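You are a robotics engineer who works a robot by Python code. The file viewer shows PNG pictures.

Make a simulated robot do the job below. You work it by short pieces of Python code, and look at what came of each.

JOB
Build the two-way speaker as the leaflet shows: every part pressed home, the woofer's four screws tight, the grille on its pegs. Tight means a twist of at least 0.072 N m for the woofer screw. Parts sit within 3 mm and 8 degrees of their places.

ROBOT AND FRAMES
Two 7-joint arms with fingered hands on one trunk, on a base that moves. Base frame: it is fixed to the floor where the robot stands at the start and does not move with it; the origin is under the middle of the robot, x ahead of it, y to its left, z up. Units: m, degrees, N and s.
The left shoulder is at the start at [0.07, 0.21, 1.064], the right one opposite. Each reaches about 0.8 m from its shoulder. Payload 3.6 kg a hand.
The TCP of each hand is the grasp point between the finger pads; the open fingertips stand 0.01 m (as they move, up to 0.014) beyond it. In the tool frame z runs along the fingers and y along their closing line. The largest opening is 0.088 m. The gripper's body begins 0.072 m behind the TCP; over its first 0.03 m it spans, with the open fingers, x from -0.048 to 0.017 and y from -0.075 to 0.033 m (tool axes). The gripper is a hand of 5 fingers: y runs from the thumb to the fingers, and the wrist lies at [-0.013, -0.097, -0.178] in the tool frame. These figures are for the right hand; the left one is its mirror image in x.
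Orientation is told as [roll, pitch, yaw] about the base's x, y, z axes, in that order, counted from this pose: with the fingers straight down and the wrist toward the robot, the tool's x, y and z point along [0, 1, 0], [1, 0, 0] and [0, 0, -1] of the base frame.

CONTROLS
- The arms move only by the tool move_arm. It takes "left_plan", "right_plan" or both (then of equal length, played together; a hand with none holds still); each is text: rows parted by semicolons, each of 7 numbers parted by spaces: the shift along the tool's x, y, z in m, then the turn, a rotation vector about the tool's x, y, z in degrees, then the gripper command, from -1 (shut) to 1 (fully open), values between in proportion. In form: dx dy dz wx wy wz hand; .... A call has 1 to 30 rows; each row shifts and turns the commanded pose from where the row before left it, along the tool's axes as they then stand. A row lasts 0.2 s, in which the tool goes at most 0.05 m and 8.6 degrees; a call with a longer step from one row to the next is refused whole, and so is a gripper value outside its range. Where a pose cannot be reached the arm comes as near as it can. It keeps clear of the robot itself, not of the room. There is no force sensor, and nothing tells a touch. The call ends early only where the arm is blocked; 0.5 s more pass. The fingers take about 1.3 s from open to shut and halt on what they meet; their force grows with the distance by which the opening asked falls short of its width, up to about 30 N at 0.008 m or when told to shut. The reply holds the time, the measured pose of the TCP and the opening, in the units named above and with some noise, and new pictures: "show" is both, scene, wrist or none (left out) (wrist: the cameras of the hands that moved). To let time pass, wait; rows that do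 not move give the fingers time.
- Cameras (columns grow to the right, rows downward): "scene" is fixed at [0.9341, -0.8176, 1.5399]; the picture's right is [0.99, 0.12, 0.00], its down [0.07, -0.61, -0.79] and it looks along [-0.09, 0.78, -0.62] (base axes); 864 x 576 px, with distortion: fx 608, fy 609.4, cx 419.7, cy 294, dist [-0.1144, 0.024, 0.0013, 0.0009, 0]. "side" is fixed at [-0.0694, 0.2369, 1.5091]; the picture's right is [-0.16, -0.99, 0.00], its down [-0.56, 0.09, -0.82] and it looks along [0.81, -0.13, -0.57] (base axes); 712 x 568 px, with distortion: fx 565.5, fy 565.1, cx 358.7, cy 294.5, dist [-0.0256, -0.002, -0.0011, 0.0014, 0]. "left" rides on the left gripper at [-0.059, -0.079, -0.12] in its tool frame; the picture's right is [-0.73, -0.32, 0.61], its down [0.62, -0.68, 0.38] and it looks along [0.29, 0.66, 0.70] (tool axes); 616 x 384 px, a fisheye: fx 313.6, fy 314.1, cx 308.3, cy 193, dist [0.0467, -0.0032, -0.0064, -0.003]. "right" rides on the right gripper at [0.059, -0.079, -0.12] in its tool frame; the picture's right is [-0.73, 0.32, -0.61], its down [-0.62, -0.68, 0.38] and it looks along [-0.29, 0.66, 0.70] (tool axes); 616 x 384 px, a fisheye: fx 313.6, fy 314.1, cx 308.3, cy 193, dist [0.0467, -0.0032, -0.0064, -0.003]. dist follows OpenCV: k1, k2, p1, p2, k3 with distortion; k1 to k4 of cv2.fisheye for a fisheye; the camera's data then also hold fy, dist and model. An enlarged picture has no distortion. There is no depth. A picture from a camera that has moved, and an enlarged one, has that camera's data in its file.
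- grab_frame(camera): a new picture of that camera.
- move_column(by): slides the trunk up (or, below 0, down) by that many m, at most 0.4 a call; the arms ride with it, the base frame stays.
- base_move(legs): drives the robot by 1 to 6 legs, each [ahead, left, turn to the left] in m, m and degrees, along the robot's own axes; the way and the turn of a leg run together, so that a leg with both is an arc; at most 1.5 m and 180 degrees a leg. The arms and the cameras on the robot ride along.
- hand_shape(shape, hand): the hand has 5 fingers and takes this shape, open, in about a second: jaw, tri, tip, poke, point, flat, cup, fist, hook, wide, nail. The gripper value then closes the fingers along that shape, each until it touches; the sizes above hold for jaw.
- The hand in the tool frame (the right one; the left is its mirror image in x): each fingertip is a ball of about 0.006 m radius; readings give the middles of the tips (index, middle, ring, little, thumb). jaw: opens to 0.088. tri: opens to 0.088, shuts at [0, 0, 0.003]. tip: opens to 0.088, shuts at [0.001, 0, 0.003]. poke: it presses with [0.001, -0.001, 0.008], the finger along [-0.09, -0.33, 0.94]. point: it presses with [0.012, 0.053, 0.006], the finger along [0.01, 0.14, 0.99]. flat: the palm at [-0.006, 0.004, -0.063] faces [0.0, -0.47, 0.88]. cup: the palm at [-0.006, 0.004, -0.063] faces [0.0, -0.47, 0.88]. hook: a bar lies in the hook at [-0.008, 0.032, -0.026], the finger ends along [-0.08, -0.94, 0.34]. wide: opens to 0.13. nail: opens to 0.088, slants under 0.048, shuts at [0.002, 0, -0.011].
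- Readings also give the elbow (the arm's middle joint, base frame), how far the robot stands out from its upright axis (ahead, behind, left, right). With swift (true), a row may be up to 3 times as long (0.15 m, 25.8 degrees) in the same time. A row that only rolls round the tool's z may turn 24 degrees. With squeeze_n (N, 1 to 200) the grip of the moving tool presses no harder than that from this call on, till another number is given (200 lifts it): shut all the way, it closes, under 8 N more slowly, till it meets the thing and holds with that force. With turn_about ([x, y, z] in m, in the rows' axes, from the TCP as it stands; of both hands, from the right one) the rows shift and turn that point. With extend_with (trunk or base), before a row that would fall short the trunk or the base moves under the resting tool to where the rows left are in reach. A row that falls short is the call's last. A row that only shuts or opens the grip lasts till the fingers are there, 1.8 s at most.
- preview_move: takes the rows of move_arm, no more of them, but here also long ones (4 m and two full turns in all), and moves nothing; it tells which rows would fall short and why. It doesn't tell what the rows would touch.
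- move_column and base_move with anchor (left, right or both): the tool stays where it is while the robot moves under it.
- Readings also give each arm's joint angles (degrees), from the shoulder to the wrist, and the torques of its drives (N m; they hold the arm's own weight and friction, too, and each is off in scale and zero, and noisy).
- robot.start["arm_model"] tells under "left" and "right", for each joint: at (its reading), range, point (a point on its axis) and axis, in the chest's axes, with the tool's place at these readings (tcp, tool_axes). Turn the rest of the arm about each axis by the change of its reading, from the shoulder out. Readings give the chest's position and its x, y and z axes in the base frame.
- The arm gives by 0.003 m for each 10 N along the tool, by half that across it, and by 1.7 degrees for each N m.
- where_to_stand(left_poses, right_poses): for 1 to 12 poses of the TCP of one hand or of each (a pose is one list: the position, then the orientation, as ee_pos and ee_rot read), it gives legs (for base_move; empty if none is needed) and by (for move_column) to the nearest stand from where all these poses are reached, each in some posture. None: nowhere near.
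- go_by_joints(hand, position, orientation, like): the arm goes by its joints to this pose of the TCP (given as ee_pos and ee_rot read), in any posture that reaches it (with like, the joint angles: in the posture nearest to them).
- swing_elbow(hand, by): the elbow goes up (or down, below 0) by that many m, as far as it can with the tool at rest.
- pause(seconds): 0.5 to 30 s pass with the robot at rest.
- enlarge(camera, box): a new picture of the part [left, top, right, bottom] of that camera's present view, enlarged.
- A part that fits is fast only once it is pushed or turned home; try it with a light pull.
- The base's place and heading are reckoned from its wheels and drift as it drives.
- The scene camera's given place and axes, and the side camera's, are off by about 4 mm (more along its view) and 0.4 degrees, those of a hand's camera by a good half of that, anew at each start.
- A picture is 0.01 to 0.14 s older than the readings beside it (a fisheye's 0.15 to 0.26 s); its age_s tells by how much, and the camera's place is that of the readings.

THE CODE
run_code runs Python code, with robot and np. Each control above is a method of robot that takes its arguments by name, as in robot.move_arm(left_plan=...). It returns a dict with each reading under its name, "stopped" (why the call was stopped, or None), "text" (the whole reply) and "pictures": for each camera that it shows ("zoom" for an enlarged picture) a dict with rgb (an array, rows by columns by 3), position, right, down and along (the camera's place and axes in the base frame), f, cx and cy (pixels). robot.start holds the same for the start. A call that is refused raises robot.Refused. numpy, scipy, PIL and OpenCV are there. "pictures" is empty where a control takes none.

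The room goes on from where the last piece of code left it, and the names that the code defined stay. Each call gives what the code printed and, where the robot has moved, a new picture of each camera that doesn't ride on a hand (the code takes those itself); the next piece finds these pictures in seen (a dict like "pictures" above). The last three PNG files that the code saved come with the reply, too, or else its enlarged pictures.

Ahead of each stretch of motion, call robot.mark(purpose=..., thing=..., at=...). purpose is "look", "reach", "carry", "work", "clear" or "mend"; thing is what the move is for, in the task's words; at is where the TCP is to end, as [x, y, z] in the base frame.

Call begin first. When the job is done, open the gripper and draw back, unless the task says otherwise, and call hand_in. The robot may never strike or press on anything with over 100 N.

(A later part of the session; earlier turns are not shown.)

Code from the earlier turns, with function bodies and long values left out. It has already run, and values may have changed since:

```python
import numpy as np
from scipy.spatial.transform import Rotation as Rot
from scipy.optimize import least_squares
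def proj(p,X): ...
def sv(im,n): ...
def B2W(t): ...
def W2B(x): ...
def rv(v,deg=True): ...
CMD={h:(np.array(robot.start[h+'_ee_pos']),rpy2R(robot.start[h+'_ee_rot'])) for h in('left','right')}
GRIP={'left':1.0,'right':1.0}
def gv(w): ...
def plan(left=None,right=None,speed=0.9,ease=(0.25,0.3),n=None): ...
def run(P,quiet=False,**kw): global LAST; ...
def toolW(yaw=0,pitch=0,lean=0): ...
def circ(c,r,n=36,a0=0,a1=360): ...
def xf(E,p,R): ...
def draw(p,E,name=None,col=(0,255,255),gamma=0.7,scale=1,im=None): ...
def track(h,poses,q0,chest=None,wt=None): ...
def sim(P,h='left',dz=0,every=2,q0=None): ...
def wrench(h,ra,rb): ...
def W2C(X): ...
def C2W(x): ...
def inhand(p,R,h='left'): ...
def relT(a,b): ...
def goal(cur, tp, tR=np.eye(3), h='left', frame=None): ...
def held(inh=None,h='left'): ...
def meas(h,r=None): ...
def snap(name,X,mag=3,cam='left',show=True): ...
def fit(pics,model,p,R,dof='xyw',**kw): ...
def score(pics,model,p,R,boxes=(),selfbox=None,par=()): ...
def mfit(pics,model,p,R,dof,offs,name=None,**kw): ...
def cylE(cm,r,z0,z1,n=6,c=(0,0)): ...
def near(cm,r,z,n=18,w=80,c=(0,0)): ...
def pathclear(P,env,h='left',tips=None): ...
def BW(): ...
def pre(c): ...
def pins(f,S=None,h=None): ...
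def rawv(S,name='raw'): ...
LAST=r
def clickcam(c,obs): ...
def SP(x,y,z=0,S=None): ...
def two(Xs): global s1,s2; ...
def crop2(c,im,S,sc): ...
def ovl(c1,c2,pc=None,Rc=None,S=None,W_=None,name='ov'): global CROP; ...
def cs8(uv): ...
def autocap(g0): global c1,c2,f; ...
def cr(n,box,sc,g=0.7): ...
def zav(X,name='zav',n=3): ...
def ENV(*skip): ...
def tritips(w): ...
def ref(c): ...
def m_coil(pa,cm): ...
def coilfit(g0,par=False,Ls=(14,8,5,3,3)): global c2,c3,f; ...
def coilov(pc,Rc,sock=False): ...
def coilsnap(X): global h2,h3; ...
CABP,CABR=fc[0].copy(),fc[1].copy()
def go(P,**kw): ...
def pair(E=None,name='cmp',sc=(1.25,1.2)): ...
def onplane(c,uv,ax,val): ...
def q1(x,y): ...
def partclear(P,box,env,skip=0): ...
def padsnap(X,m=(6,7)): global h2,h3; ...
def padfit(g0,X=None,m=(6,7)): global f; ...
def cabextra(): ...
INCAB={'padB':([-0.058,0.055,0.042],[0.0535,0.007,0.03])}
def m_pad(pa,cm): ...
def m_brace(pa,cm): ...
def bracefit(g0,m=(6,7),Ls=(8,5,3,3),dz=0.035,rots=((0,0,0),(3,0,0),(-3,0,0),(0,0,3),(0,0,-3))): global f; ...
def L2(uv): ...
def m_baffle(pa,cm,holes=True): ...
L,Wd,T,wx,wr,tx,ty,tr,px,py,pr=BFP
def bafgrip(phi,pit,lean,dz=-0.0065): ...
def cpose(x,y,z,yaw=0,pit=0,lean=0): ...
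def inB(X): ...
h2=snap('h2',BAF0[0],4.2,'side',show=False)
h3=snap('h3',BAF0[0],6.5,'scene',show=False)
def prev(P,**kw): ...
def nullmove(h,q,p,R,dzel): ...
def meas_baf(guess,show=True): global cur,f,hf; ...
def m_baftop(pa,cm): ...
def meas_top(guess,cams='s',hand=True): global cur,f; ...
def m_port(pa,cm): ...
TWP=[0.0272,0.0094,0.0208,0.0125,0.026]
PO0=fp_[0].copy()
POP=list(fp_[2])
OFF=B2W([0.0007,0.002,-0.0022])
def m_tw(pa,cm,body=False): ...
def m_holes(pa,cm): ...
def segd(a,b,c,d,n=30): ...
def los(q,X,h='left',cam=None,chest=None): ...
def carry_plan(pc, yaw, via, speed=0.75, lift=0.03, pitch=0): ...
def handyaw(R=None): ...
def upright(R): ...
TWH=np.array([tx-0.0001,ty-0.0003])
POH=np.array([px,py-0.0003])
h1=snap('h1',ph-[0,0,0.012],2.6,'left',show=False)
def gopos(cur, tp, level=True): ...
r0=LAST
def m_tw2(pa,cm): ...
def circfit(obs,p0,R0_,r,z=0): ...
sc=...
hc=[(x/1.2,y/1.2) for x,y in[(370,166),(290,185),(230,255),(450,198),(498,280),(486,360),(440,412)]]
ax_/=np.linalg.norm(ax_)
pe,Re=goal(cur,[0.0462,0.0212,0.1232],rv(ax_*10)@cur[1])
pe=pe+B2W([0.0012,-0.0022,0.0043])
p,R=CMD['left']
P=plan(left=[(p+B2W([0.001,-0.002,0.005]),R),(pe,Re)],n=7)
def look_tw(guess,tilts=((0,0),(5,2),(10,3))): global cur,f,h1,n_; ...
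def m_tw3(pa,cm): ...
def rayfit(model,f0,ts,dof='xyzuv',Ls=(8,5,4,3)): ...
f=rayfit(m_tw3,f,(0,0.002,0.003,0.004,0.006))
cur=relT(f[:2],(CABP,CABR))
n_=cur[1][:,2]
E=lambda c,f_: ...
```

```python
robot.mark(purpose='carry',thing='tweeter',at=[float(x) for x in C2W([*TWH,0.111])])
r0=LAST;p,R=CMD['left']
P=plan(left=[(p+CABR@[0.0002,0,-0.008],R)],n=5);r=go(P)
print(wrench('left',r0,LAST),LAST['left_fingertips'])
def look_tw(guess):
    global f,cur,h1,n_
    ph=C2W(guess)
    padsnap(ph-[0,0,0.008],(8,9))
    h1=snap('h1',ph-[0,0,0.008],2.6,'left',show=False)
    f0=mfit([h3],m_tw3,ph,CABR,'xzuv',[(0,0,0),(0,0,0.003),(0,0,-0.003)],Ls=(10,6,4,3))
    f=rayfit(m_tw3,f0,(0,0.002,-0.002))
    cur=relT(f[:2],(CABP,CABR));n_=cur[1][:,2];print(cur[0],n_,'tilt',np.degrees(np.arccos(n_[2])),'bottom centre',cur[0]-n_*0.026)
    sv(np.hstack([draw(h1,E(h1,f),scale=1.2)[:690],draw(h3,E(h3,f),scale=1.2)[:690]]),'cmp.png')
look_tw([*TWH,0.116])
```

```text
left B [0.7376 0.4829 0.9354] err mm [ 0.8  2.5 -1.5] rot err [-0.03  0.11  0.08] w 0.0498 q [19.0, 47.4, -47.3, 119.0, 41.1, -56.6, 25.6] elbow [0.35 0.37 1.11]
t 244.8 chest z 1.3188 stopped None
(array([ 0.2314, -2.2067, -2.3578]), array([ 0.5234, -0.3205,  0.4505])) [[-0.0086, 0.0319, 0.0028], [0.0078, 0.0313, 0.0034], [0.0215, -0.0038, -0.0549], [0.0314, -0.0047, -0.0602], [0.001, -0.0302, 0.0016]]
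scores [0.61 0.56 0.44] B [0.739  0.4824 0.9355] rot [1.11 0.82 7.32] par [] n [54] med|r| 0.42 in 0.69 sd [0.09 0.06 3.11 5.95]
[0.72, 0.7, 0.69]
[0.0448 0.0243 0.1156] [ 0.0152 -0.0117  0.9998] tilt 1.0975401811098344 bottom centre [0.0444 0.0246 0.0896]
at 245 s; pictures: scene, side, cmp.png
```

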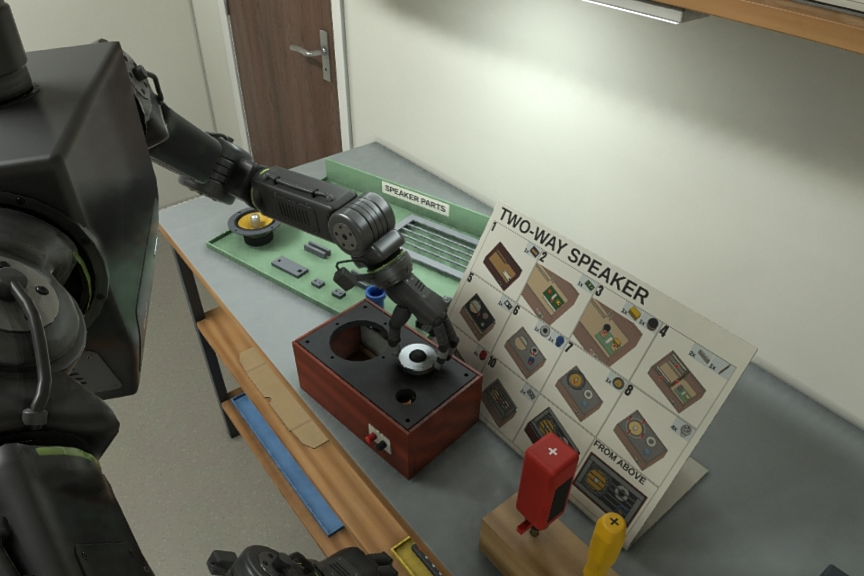

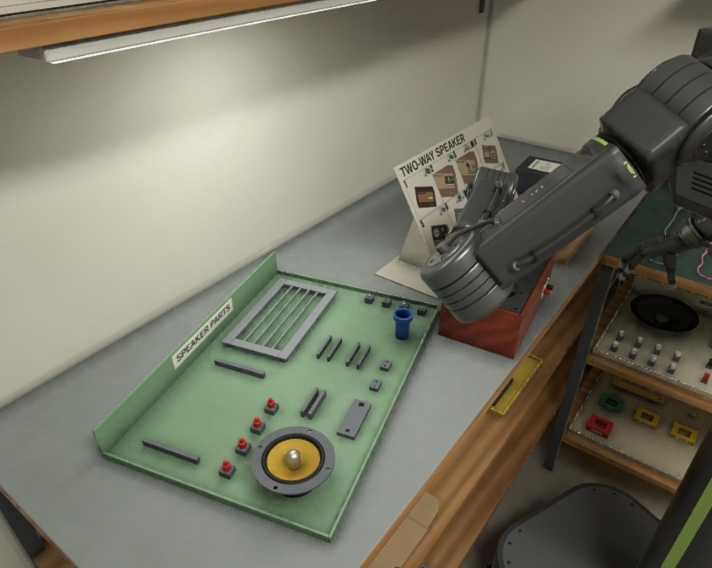

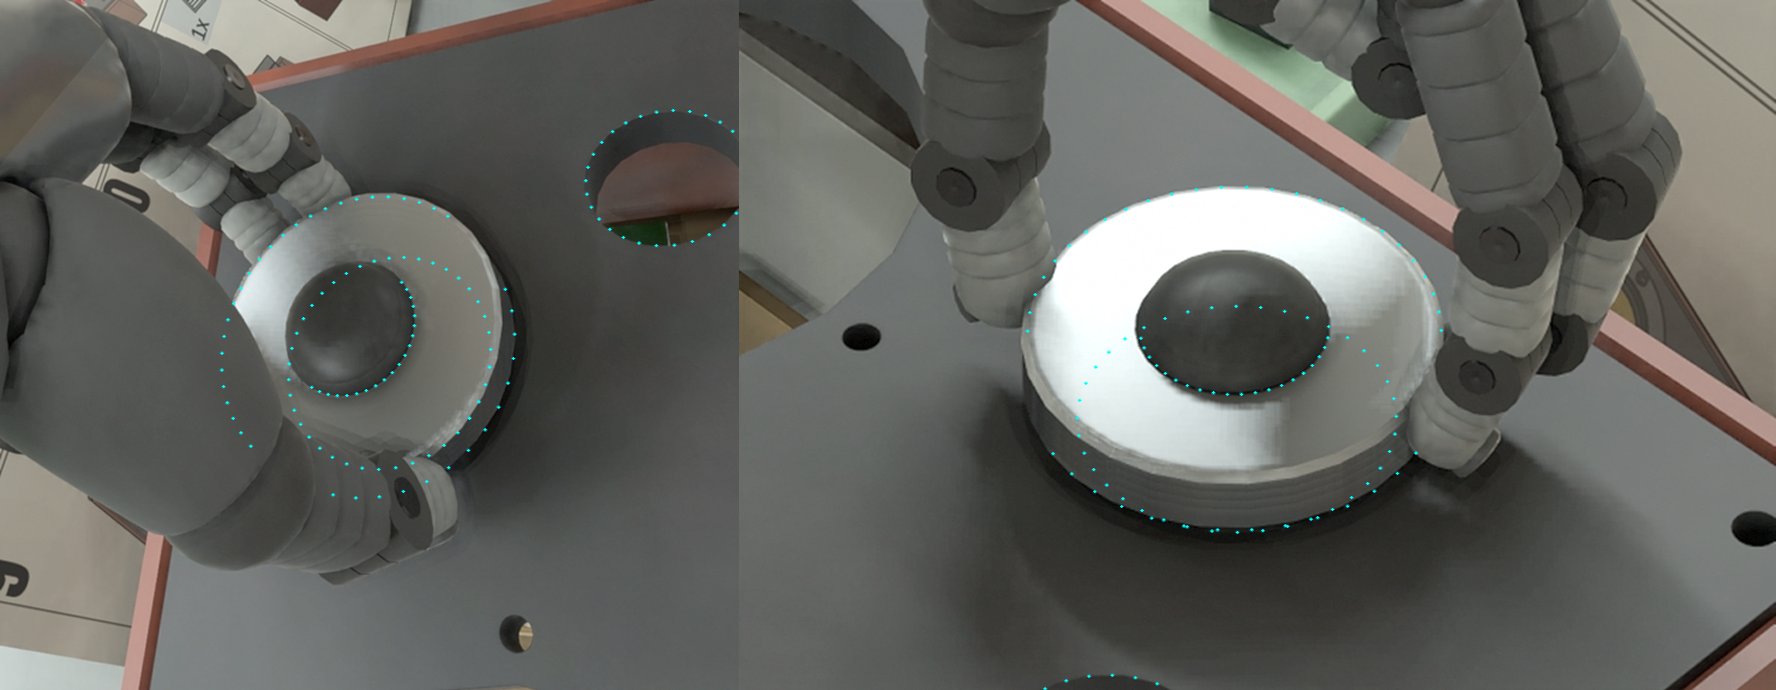

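```python
p,R=CMD['left']
P=plan(left=[(p+[0,0,-0.0085],R)],n=5);r=go(P)
print(wrench('left',r0,LAST),LAST['left_fingertips'])
look_tw([*TWH,0.110])
```

```text
left B [0.7383 0.4832 0.9316] err mm [1.4 2.7 3.2] rot err [ 0.46 -0.37 -0.06] w 0.0501 q [18.4, 47.1, -47.4, 118.3, 40.3, -55.3, 25.2] elbow [0.36 0.37 1.11]
t 246.0 chest z 1.3197 stopped None
(array([ -0.4874,  -3.0914, -11.5724]), array([ 0.3788, -0.228 ,  0.5119])) [[-0.0073, 0.031, 0.0033], [0.0085, 0.0301, 0.0022], [0.0215, -0.0038, -0.0549], [0.0314, -0.0047, -0.0602], [-0.0013, -0.0318, 0.0025]]
scores [0.65 0.48 0.38] B [0.739  0.4824 0.9302] rot [4.35 1.68 7.38] par [] n [55] med|r| 0.56 in 0.65 sd [0.09 0.06 3.67 6.57]
[0.75, 0.75, 0.51]
[0.0455 0.0238 0.1114] [ 0.0201 -0.0607  0.998 ] tilt 3.6674106267696636 bottom centre [0.045  0.0254 0.0855]
at 246 s; pictures: scene, side, cmp.png
```

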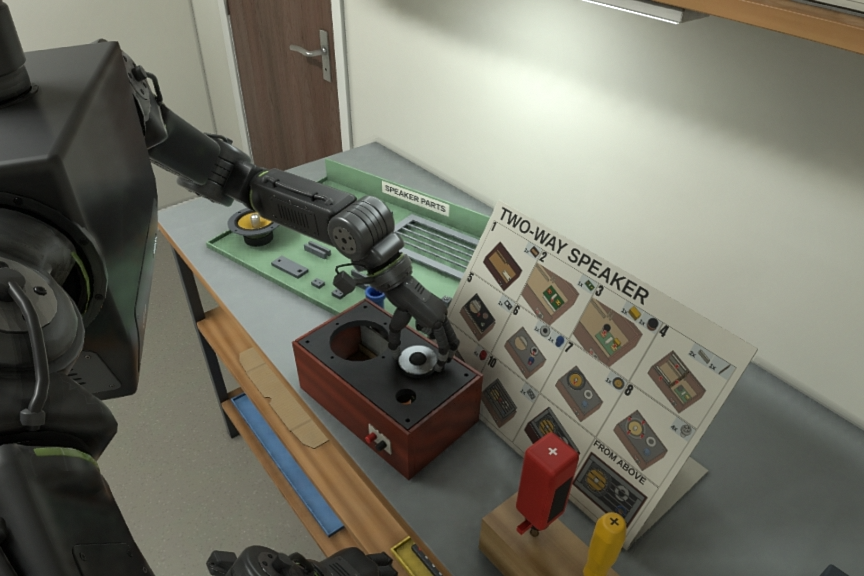

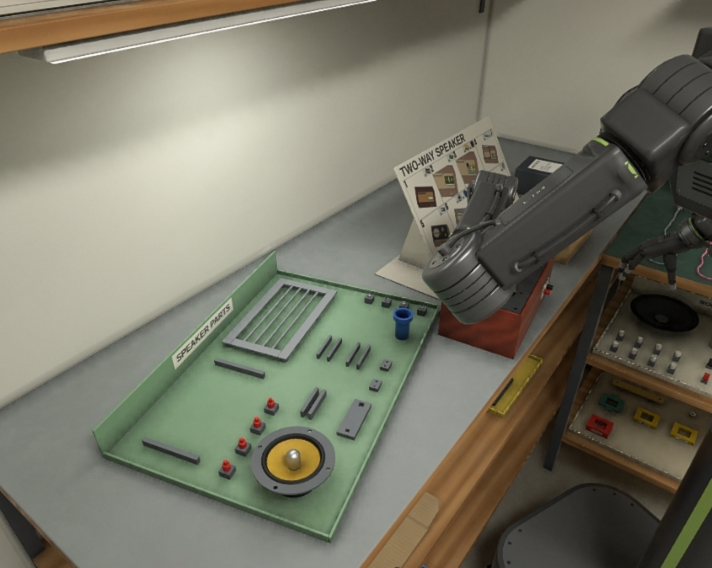

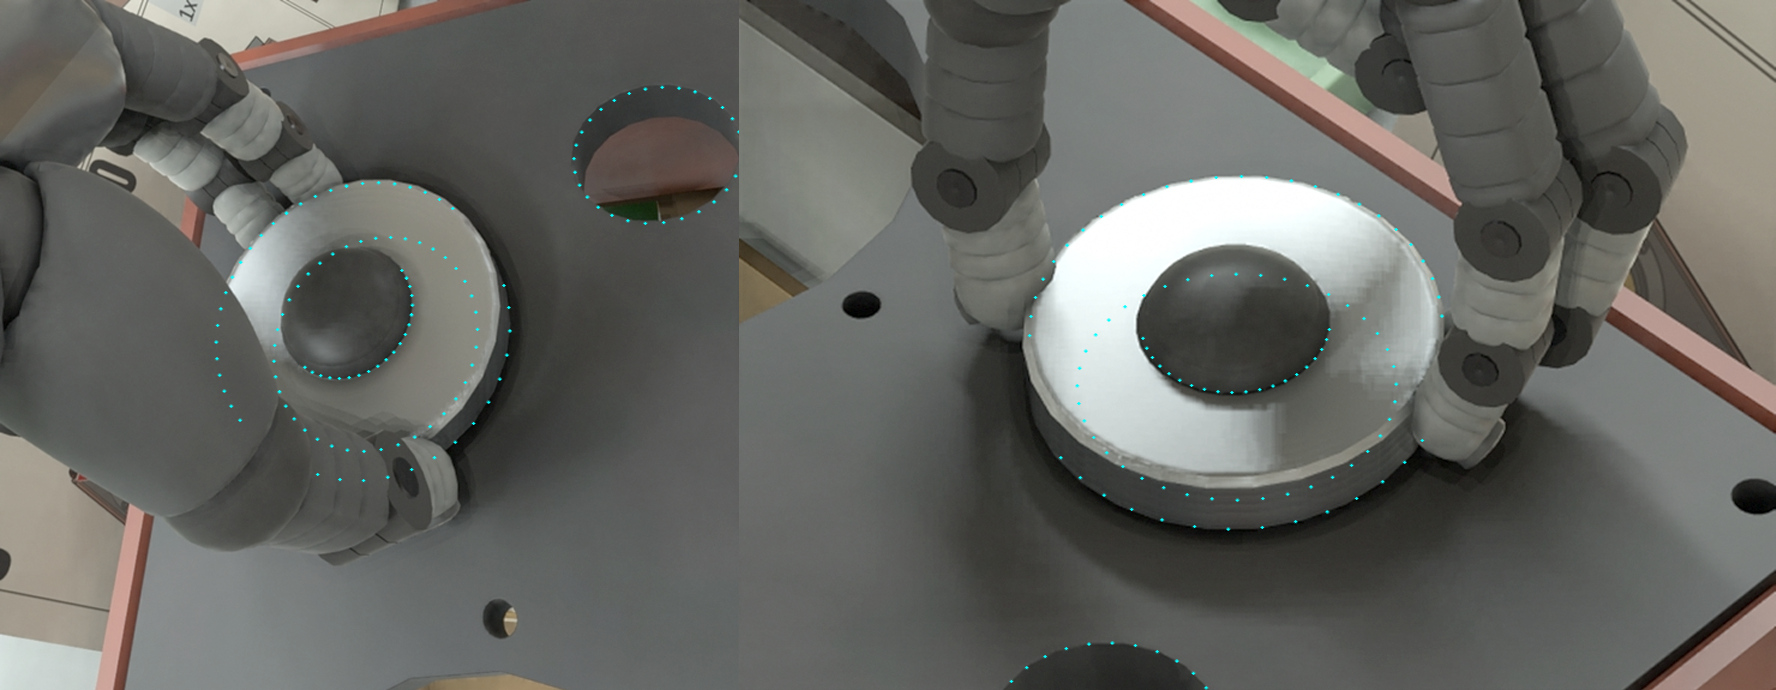

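```python
robot.mark(purpose='work',thing='press the tweeter home',at=[float(x) for x in C2W([*TWH,0.118])])
p,R=CMD['left'];g1=gv(0.064)
Rp=toolW(-55,0,-2)
pc=C2W([TWH[0]-0.0005,TWH[1]+0.001,0.1125+0.0104+0.004])-OFF
P={'left':[(p+[0,0,0.004],R,g1),(p+[0,0,0.006],R,g1)]}
sv_=CMD['left'];CMD['left']=(p+[0,0,0.006],R);GRIP['left']=g1
P2=plan(left=[(p+[0,0,0.024],Rp,g1),(pc+[0,0,0.004],Rp,gv(0.031)),(pc,Rp,gv(0.031))],n=8,ease=(0.1,0.2))
CMD['left']=sv_
P['left']+=P2['left']
for pp,RR,g_ in P['left']: print(np.round(W2C(pp)*1000),round((g_+1)*44,1))
```

```text
[ 42.  23. 112.] 64.0
[ 42.  23. 114.] 64.0
[ 42.  23. 115.] 64.0
[ 42.  23. 117.] 64.0
[ 42.  23. 119.] 64.0
[ 42.  23. 121.] 64.0
[ 42.  23. 123.] 64.0
[ 42.  23. 127.] 64.0
[ 43.  24. 133.] 31.0
[ 43.  24. 129.] 31.0
at 246 s; pictures: none, as the robot has not moved
```

```python
def rows_(h,specs,R1=None,rot=(0,1)):
    # specs: list of (pos, width or None); rotation slerped from the commanded one to R1 between the two row fractions
    p0,R0c=CMD[h];n=len(specs);w=Rot.from_matrix(R0c.T@(R0c if R1 is None else R1)).as_rotvec();g=GRIP[h];out=[]
    for i,(pp,wd) in enumerate(specs):
        t=np.clip(((i+1)/n-rot[0])/(rot[1]-rot[0]),0,1);t=t*t*(3-2*t)
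        if wd is not None: g=gv(wd) if wd>0 else -1.0
        out.append((np.array(pp,float),R0c@rv(w*t,False),g))
    return {h:out}
zc=lambda q,z: np.r_[q[:2],CABP[2]+z]
P=rows_('left',[(zc(p,0.112),0.064),(zc(p,0.115),0.064),(zc(p,0.122),0.064),(zc((p+pc)/2,0.129),0.060),(zc(pc,0.133),0.048),(zc(pc,0.133),0.036),(zc(pc,0.132),0.031),(zc(pc,0.130),0.031)],Rp,(0.25,0.9))
r=run(P,squeeze_n=200);r0=LAST;print(LAST['left_fingertips'],W2C(meas('left')[0]))
p,R=CMD['left']
P=plan(left=[(zc(p,0.1105),R)],n=6);r=go(P)
print(wrench('left',r0,LAST),LAST['left_fingertips'],W2C(meas('left')[0]))
look_tw([*TWH,0.1085])
```

```text
left B [0.7389 0.4831 0.9487] err mm [ 0.9  1.5 -1.5] rot err [-0.04  0.23  0.27] w 0.0295 q [19.8, 46.2, -49.7, 123.9, 28.8, -63.1, 29.9] elbow [0.36 0.37 1.12]
t 248.2 chest z 1.3213 stopped None
[[-0.0072, 0.0201, 0.0028], [0.0089, 0.0197, 0.0031], [0.0207, -0.0059, -0.0465], [0.0311, -0.007, -0.0515], [0.0005, -0.0187, 0.0018]] [0.0446 0.0251 0.1285]
left B [0.7389 0.484  0.9386] err mm [0.9 2.4 7.9] rot err [0.15 0.1  0.23] w 0.032 q [19.2, 45.6, -50.1, 121.9, 28.0, -61.2, 29.2] elbow [0.36 0.37 1.11]
t 249.5 chest z 1.3212 stopped None
(array([  0.8707,  -0.2288, -21.7946]), array([ 0.1225, -0.0656,  0.0296])) [[-0.0074, 0.0213, 0.0037], [0.0086, 0.0207, 0.0029], [0.021, -0.0061, -0.0463], [0.0311, -0.0073, -0.051], [0.0001, -0.0221, 0.0023]] [0.0447 0.026  0.1184]
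scores [0.73 0.66 0.61] B [0.7393 0.4827 0.928 ] rot [1.16 0.43 7.32] par [] n [43] med|r| 0.47 in 0.79 sd [0.1  0.06 3.06 7.66]
[0.79, 0.79, 0.71]
[0.0452 0.0249 0.1082] [-0.0113 -0.0112  0.9999] tilt 0.9120978377088209 bottom centre [0.0455 0.0252 0.0822]
at 250 s; pictures: scene, side, cmp.png
```

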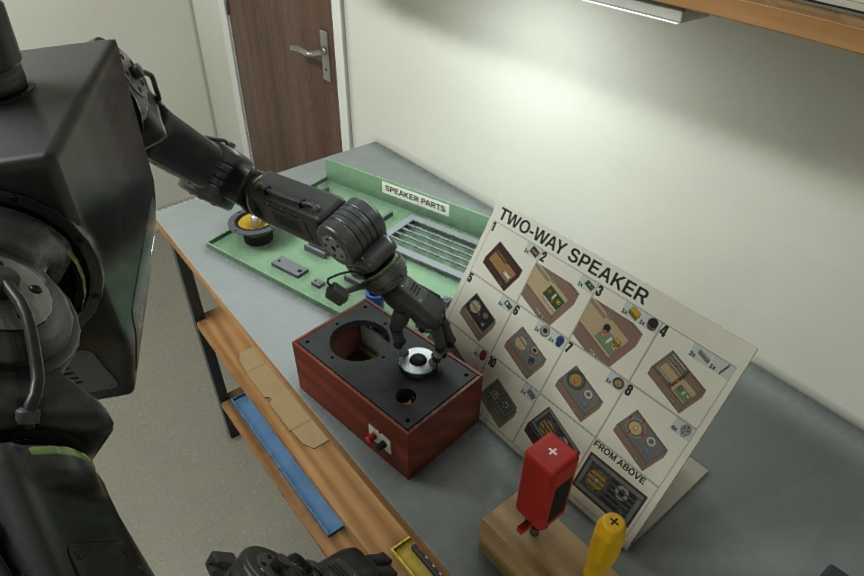

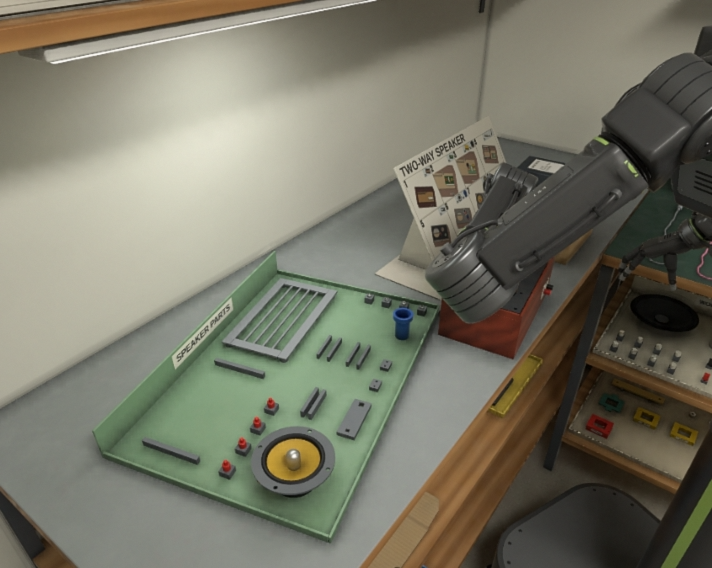

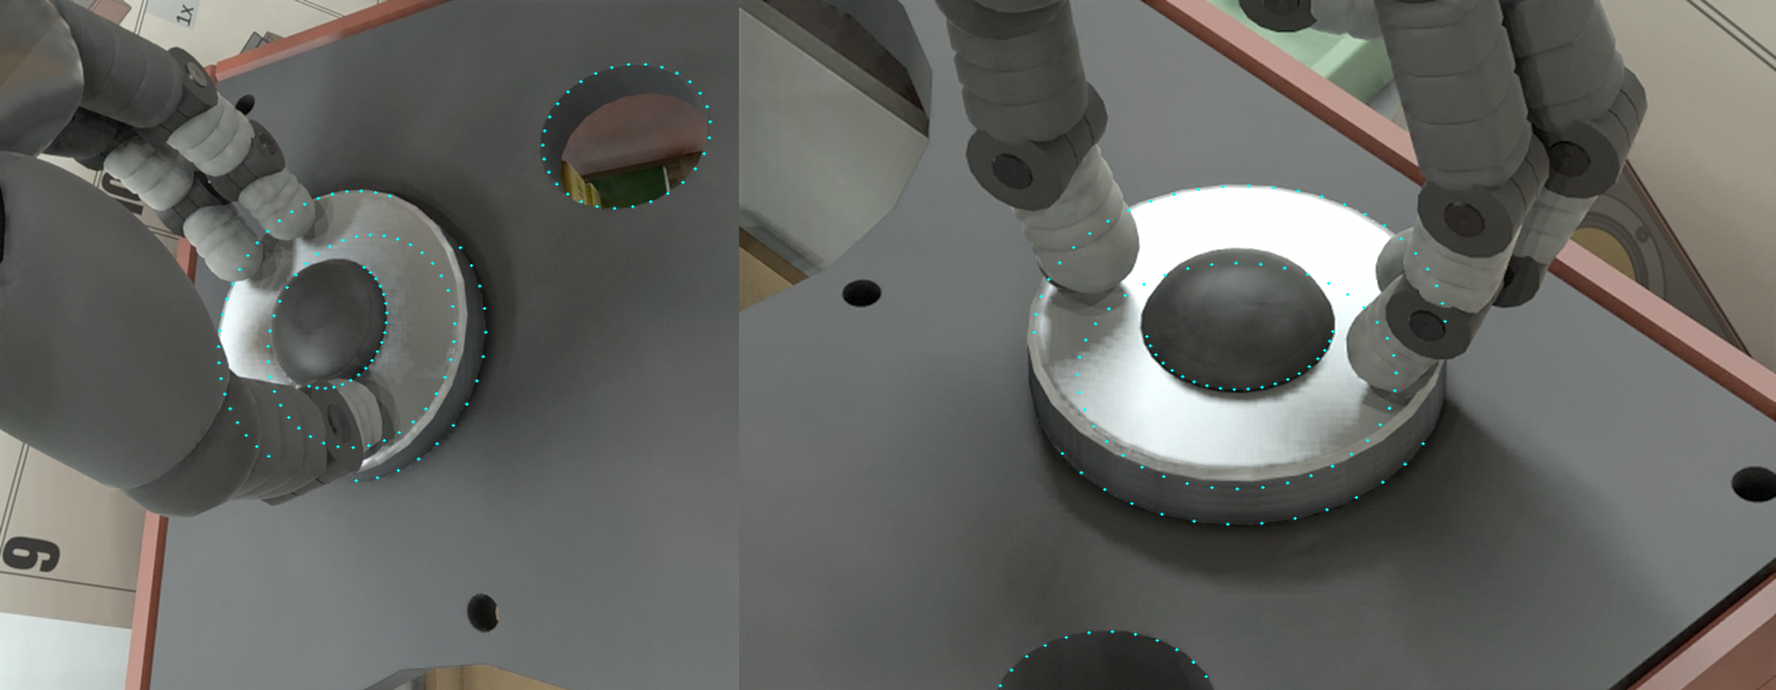

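```python
INCAB['tweeter']=((*TWH,0.107),(0.025,0.025,0.008))
OFFT=B2W([-0.0012,0.0003,-0.0022])
Rg=toolW(-55,0,0)
pg=PO0+[0,0,-0.0005]+Rg@[0,0.0006,0]-OFFT
p,R=CMD['left'];go_=gv(0.054)
P=plan(left=[(p+[0,0,0.032],R),(B2W([0.62,0.525,0.968]),Rg,gv(0.045)),(pg+B2W([0.008,-0.003,0.055]),Rg,go_),(pg+[0,0,0.018],Rg,go_),(pg,Rg,go_)],speed=0.7)
sim(P,every=3)
sv_=CMD['left'];CMD['left']=P['left'][1][:2];pcl=pathclear({'left':P['left'][2:]},ENV('tw','port'),tips=tritips);CMD['left']=sv_;print(pcl)
robot.mark(purpose='reach',thing='port',at=[float(x) for x in pg])
if pcl[0][0]>8:
    r=go(P)
    padsnap(PO0-[0,0,0.015],(7,8))
    pair(None,'cmp')
    print(LAST['left_fingertips'],W2B(meas('left')[0]-PO0))
```

```text
0 [ 19.  46. -50. 122.  29. -61.  29.] elbow [0.364 0.371 1.112] wrist [0.647 0.442 1.117] err 0.0
3 [ 18.  60. -45. 127.  38. -56.  26.] elbow [0.311 0.37  1.163] wrist [0.588 0.461 1.145] err 0.2
6 [ 12.  78. -43. 122.  52. -36.  17.] elbow [0.259 0.355 1.245] wrist [0.495 0.494 1.141] err 0.0
9 [  9.  79. -48. 107.  69. -21.  -5.] elbow [0.255 0.35  1.249] wrist [0.43  0.517 1.085] err 0.2
11 [  9.  76. -49. 103.  69. -20.  -8.] elbow [0.261 0.35  1.228] wrist [0.43  0.517 1.057] err 0.0
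((19.7, 'middle', 'tweeter'), 0)
left B [0.5167 0.5638 0.877 ] err mm [ 0.2  1.5 -2.4] rot err [-0.02  0.17  0.3 ] w 0.0534 q [7.6, 75.4, -47.9, 103.4, 66.5, -19.9, -5.9] elbow [0.26 0.35 1.23]
t 253.1 chest z 1.3215 stopped None
[[-0.0067, 0.0333, 0.0025], [0.0061, 0.0325, 0.0022], [0.021, -0.0061, -0.0463], [0.0311, -0.0073, -0.051], [-0.0001, -0.0334, 0.0033]] [ 0.0018  0.0015 -0.0007]
at 253 s; pictures: scene, side, cmp.png
```

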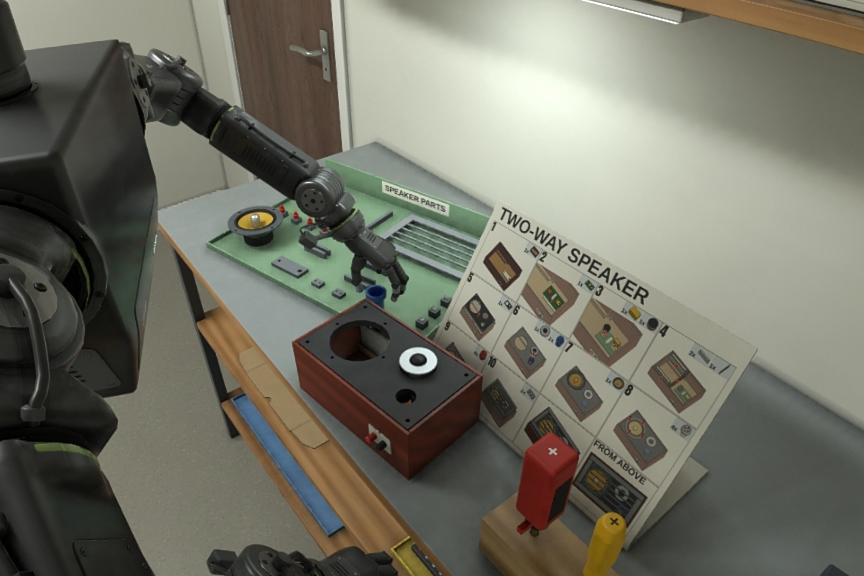

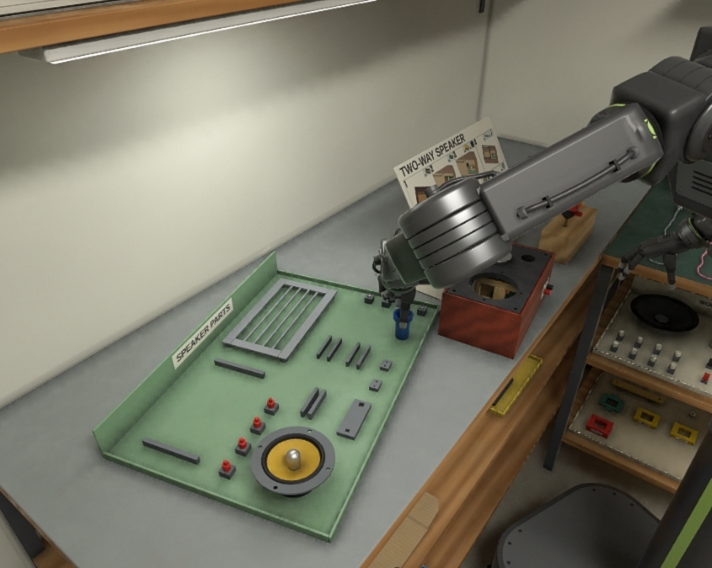

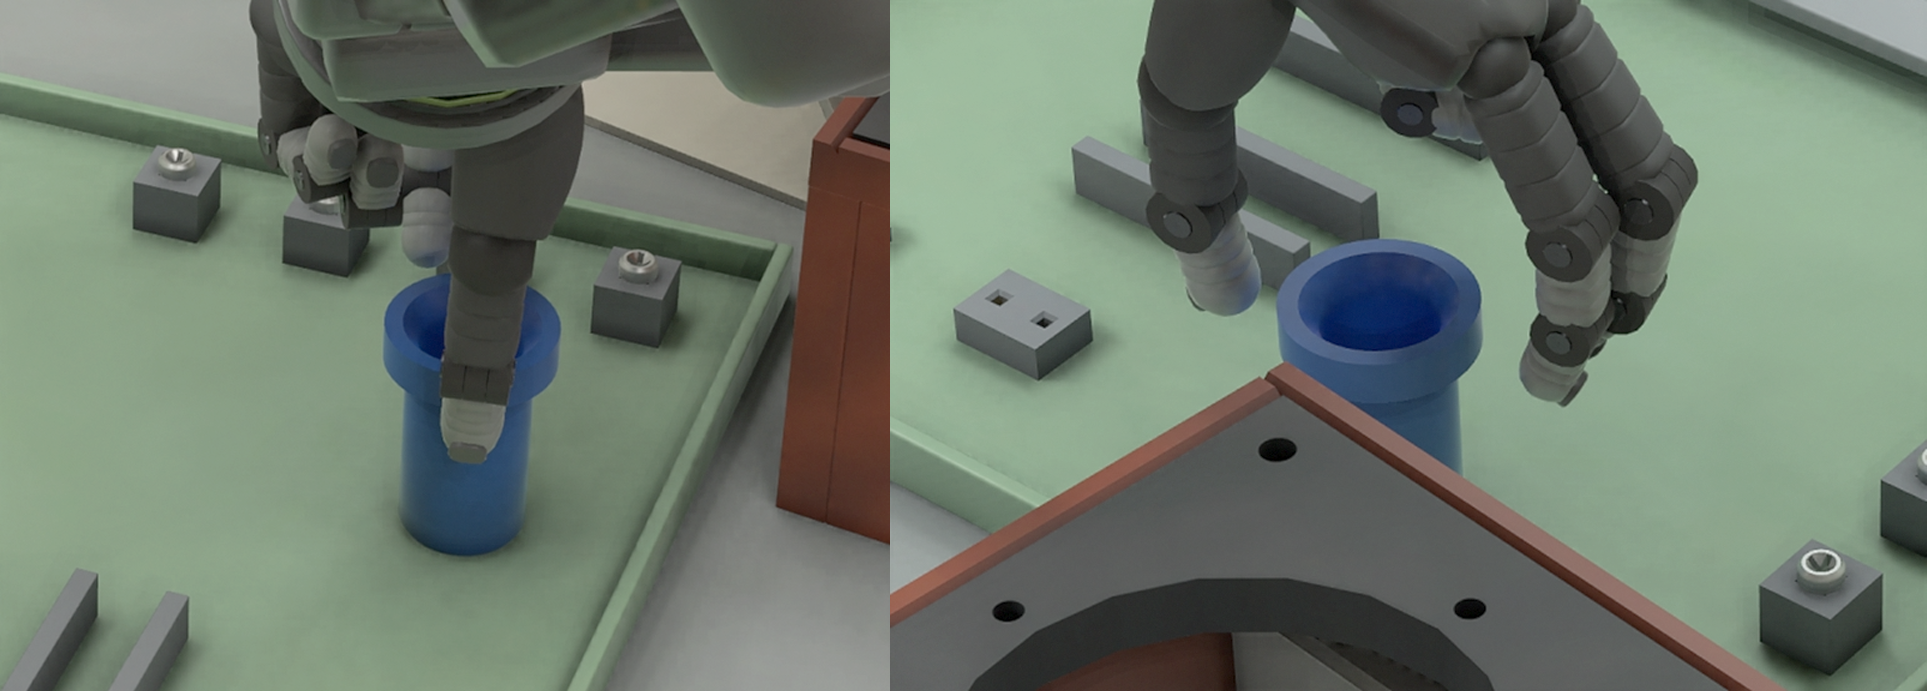

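```python
p,R=CMD['left'];p2=p+B2W([-0.0022,-0.0018,-0.0003])
r=run({'left':[(p2,R,gv(0.050)),(p2,R,gv(0.044)),(p2,R,-1.0),(p2,R,-1.0)]},squeeze_n=7)
print(LAST['left_fingertips'])
padsnap(PO0-[0,0,0.02],(8,9))
def m_port(pa,cm):
    rf,tf,rb,ri=pa if len(pa) else POP
    return np.vstack([circ((0,0,0),rf,30),circ((0,0,0),ri,20),cylE(cm,rf,-tf,0,4),near(cm,rf,-tf,14,70),cylE(cm,rb,-0.051,-0.02,10)])
cabbox=(C2W([0,0,0.0497]),CABR,np.array([0.125,0.075,0.0497]))
f=fit([h2,h3],m_port,PO0,np.eye(3),'xyzuv',Ls=(10,6,4,3),name='fit',boxes=[cabbox])
INH=inhand(*f[:2]);print(INH[0])
```

```text
left B [0.5147 0.5616 0.8779] err mm [ 0.4  1.1 -1.1] rot err [0.02 0.17 0.36] w 0.0312 q [7.1, 76.0, -47.9, 103.7, 66.5, -19.3, -5.6] elbow [0.26 0.35 1.23]
t 255.1 chest z 1.3215 stopped None
[[-0.0069, 0.0219, 0.0032], [0.0068, 0.0223, 0.0033], [0.0216, -0.0062, -0.0486], [0.0305, -0.0073, -0.0536], [0.0004, -0.0216, 0.0026]]
B [0.5145 0.5619 0.8776] rot [-0.12 -0.03 45.7 ] par [] n [63, 58] med|r| 0.31 in 0.93 sd [0.06 0.05 0.06 2.28 2.64]
[0.0004 0.     0.0003]
at 255 s; pictures: scene, side, fit.png
```

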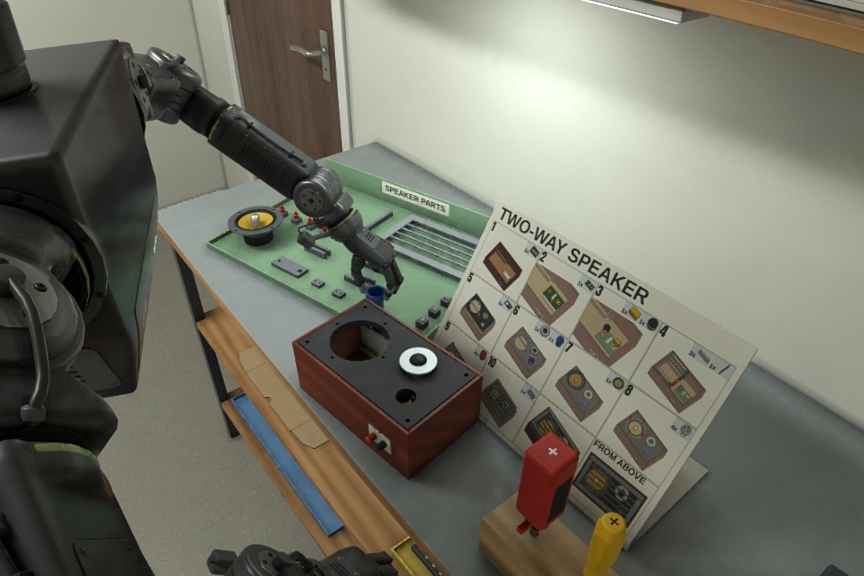

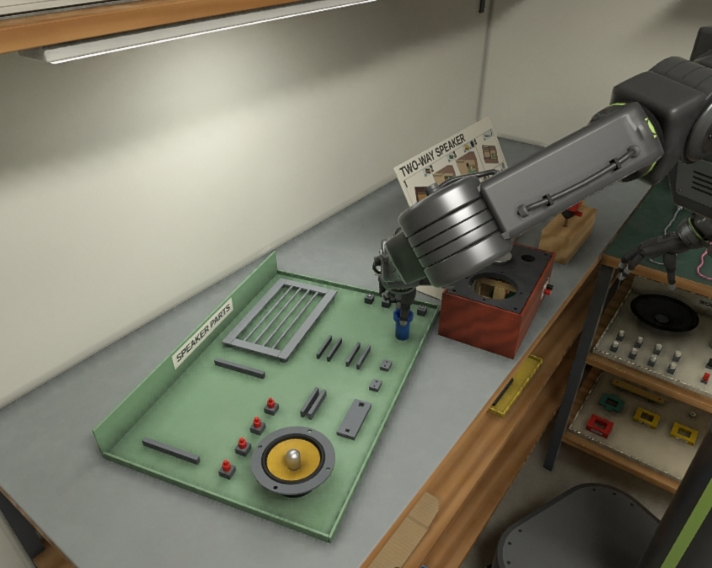

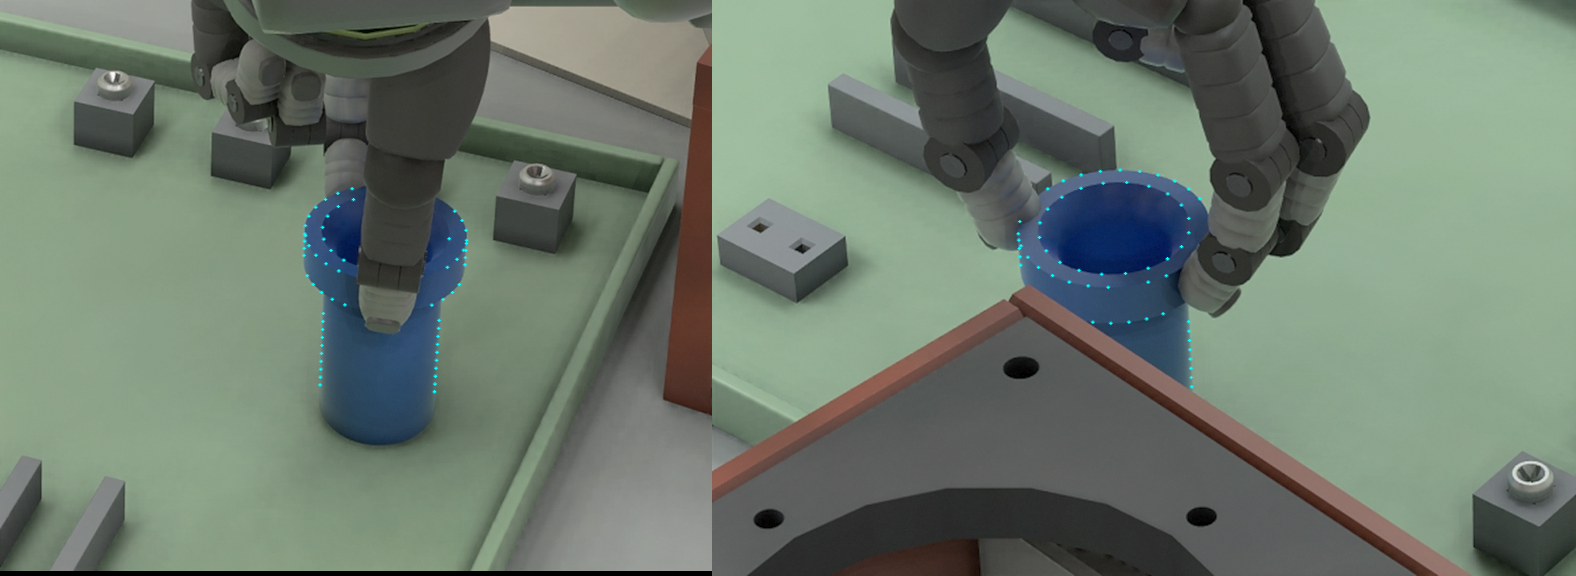

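```python
fpo=f
fl=fit([h2],lambda pa,cm:near(cm,pa[1],-pa[0],20,60),f[0],f[1],'',par=[0.054,0.013],Ls=(6,4,3),prior=[0.02,0.0005])
padsnap(C2W([*TWH,0.105]),(8,9))
ft=fit([h2,h3],m_tw3,C2W([*TWH,0.108]),CABR,'xyzuv',Ls=(6,4,3),name='fit');print(relT(ft,(CABP,CABR))[0])
p,R=CMD['left']
POBOX=([0,0,-0.027],[0.015,0.015,0.027])
for yw in(-80,-70,-55):
    pe,Re=carry_plan(C2W([*POH,0.1565]),yw,None)
    P=plan(left=[(p+[0,0,0.05],R),(B2W([0.535,0.545,0.983]),None),(B2W([0.62,0.48,0.998]),None),(pe+B2W([-0.04,0.002,0.014]),Re),(pe,Re)],speed=0.65)
    o=track('left',P['left'],LAST['left_joint angles']);print(yw,len(o),np.round(o[-1][0]),np.round(W2B(o[-1][1]),2),round(max(x[2] for x in o)*1000,1),los(o[-1][0],C2W([*POH,0.11])),partclear(P,POBOX,ENV('tw','port','trayfloor')),prev(P))
```

```text
B [0.5145 0.5619 0.8776] rot [-0.12 -0.03 45.7 ] par [0.0537 0.0127] n [20] med|r| 0.17 in 1.00 sd [0.39 0.4 ]
B [0.74   0.4823 0.9286] rot [0.96 0.69 7.32] par [] n [21, 60] med|r| 0.59 in 0.77 sd [0.08 0.1  0.09 3.09 5.08]
[0.0456 0.0242 0.1084]
-80 17 [ 29.  43. -56. 127.  42. -65.  10.] [0.39 0.4  1.12] 0.2 -12 [(5.0, 'tweeter', 13), (5.5, 'tweeter', 12)] every row is in reach
-70 15 [ 26.  41. -56. 129.  33. -69.  21.] [0.39 0.39 1.11] 0.2 -22 [(5.0, 'tweeter', 11), (5.5, 'tweeter', 11)] every row is in reach
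-55 15 [ 23.  37. -55. 131.  20. -78.  36.] [0.41 0.38 1.09] 0.2 -37 [(4.6, 'tweeter', 11), (5.0, 'tweeter', 11)] every row is in reach
at 255 s; pictures: scene, side, fit.png
```

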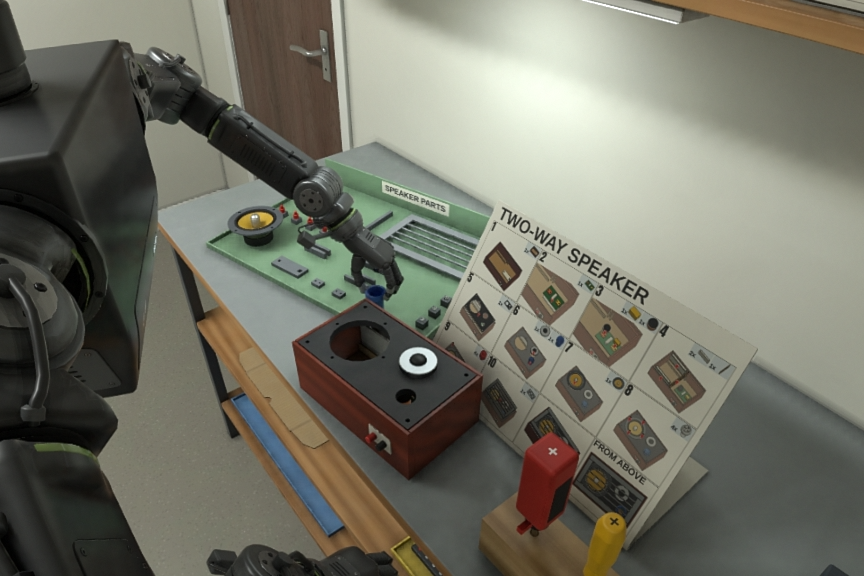

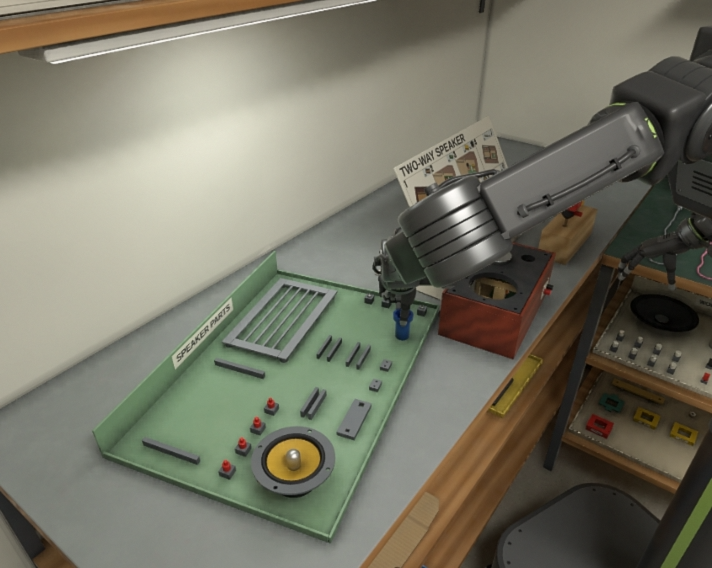

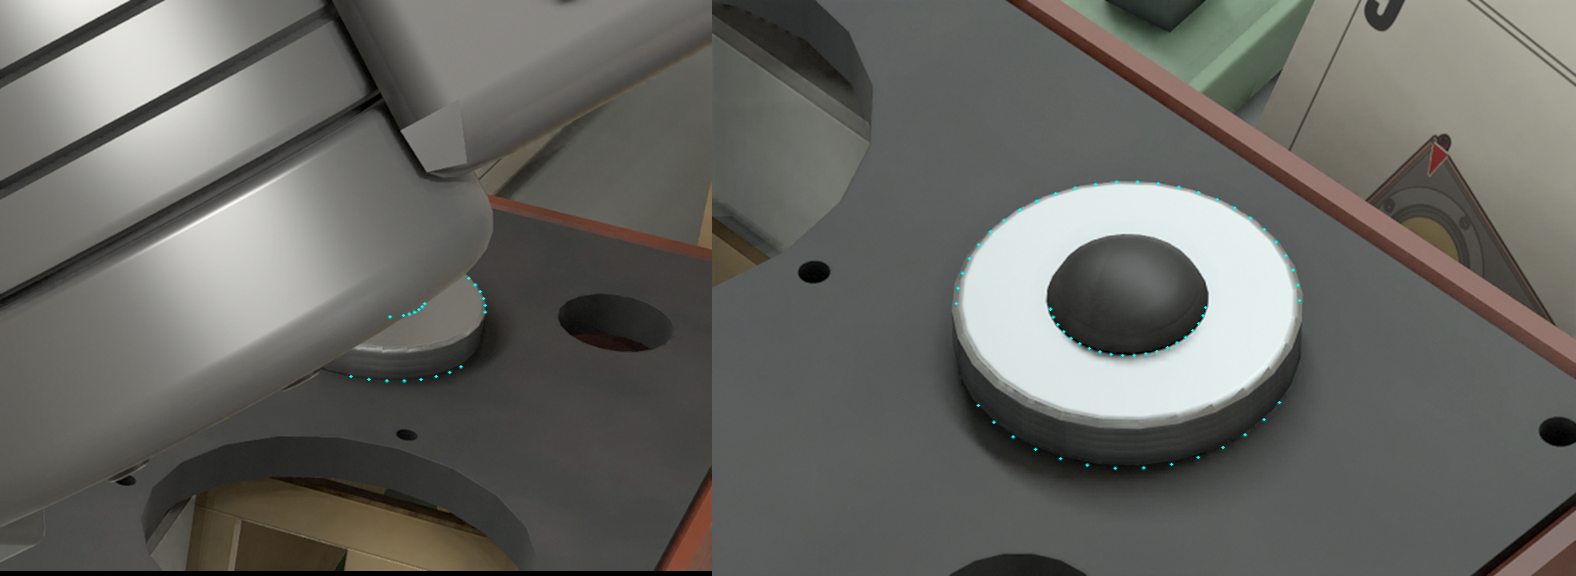

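```python
pe,Re=carry_plan(C2W([*POH,0.1565]),-68,None)
P=plan(left=[(p+[0,0,0.05],R),(B2W([0.535,0.545,0.983]),None),(B2W([0.63,0.46,0.998]),None),(pe+B2W([-0.035,-0.006,0.014]),Re),(pe,Re)],speed=0.62)
pcl=partclear(P,POBOX,ENV('tw','port','trayfloor','baffle'));print(pcl)
robot.mark(purpose='carry',thing='port',at=[float(x) for x in pe-[0,0,0.047]])
HOLES=[(wx,0,wr),(*POH,pr)]+[(wx+a*0.053,b*0.053,0.0025) for a,b in((1,0),(0,1),(-1,0),(0,-1))]+[(a*0.108,b*0.058,0.0032) for a in(-1,1) for b in(-1,1)]
def look_port(z,mag=2.2):
    global f,cur,h1,n_
    ph,Rh=held()
    padsnap(ph-[0,0,z/2],(8,9))
    h1=snap('h1',ph-[0,0,z*0.6]+CABR@[0.0,-0.005,0],mag,'left',show=False)
    def mp(pa,cm):
        rf,tf,rb,ri=POP;zb=max(-0.051,-z+0.002)
        E_=[circ((0,0,0),rf,30),circ((0,0,0),ri,20),cylE(cm,rf,-tf,0,4),near(cm,rf,-tf,14,70)]
        if zb<-0.026: E_.append(cylE(cm,rb,zb,-0.024,10))
        if z>0.054: E_.append(near(cm,0.0135,-0.053,14,60))
        return np.vstack(E_)
    f=fit([h3,h1],mp,ph,Rh,'xyzuv',Ls=(10,6,4,3))
    cur=relT(f[:2],(CABP,CABR));n_=cur[1][:,2];print(cur[0],n_,'bottom',cur[0]-n_*0.0537,'at plane',cur[0]-n_*(cur[0][2]-0.099))
    Ef=lambda c:np.vstack([xf(mp([],(c['position']-f[0])@f[1]),*f[:2])]+[xf(circ((x-0.0001*0,y,0.099),r_,24 if r_>0.01 else 8),CABP,CABR) for x,y,r_ in HOLES])
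    sv(np.hstack([draw(h1,Ef(h1),scale=1.2)[:690],draw(h3,Ef(h3),scale=1.2)[:690]]),'cmp.png')
if pcl[0][0]>5:
    r=go(P);look_port(0.058)
```

```text
[(9.4, 'tweeter', 12), (11.6, 'tweeter', 13)]
left B [0.7769 0.4318 0.9762] err mm [ 0.4  2.  -3. ] rot err [0.24 0.15 0.27] w 0.0307 q [25.4, 40.9, -56.0, 129.7, 29.8, -70.3, 24.2] elbow [0.39 0.39 1.1 ]
t 259.9 chest z 1.3203 stopped None
B [0.7776 0.4325 0.9763] rot [-0.39  0.32 32.61] par [] n [76, 72] med|r| 0.34 in 0.90 sd [0.04 0.07 0.08 1.76 1.99]
[ 0.0765 -0.03    0.1561] [0.0021 0.0086 1.    ] bottom [ 0.0764 -0.0305  0.1024] at plane [ 0.0764 -0.0305  0.099 ]
at 260 s; pictures: scene, side, cmp.png
```

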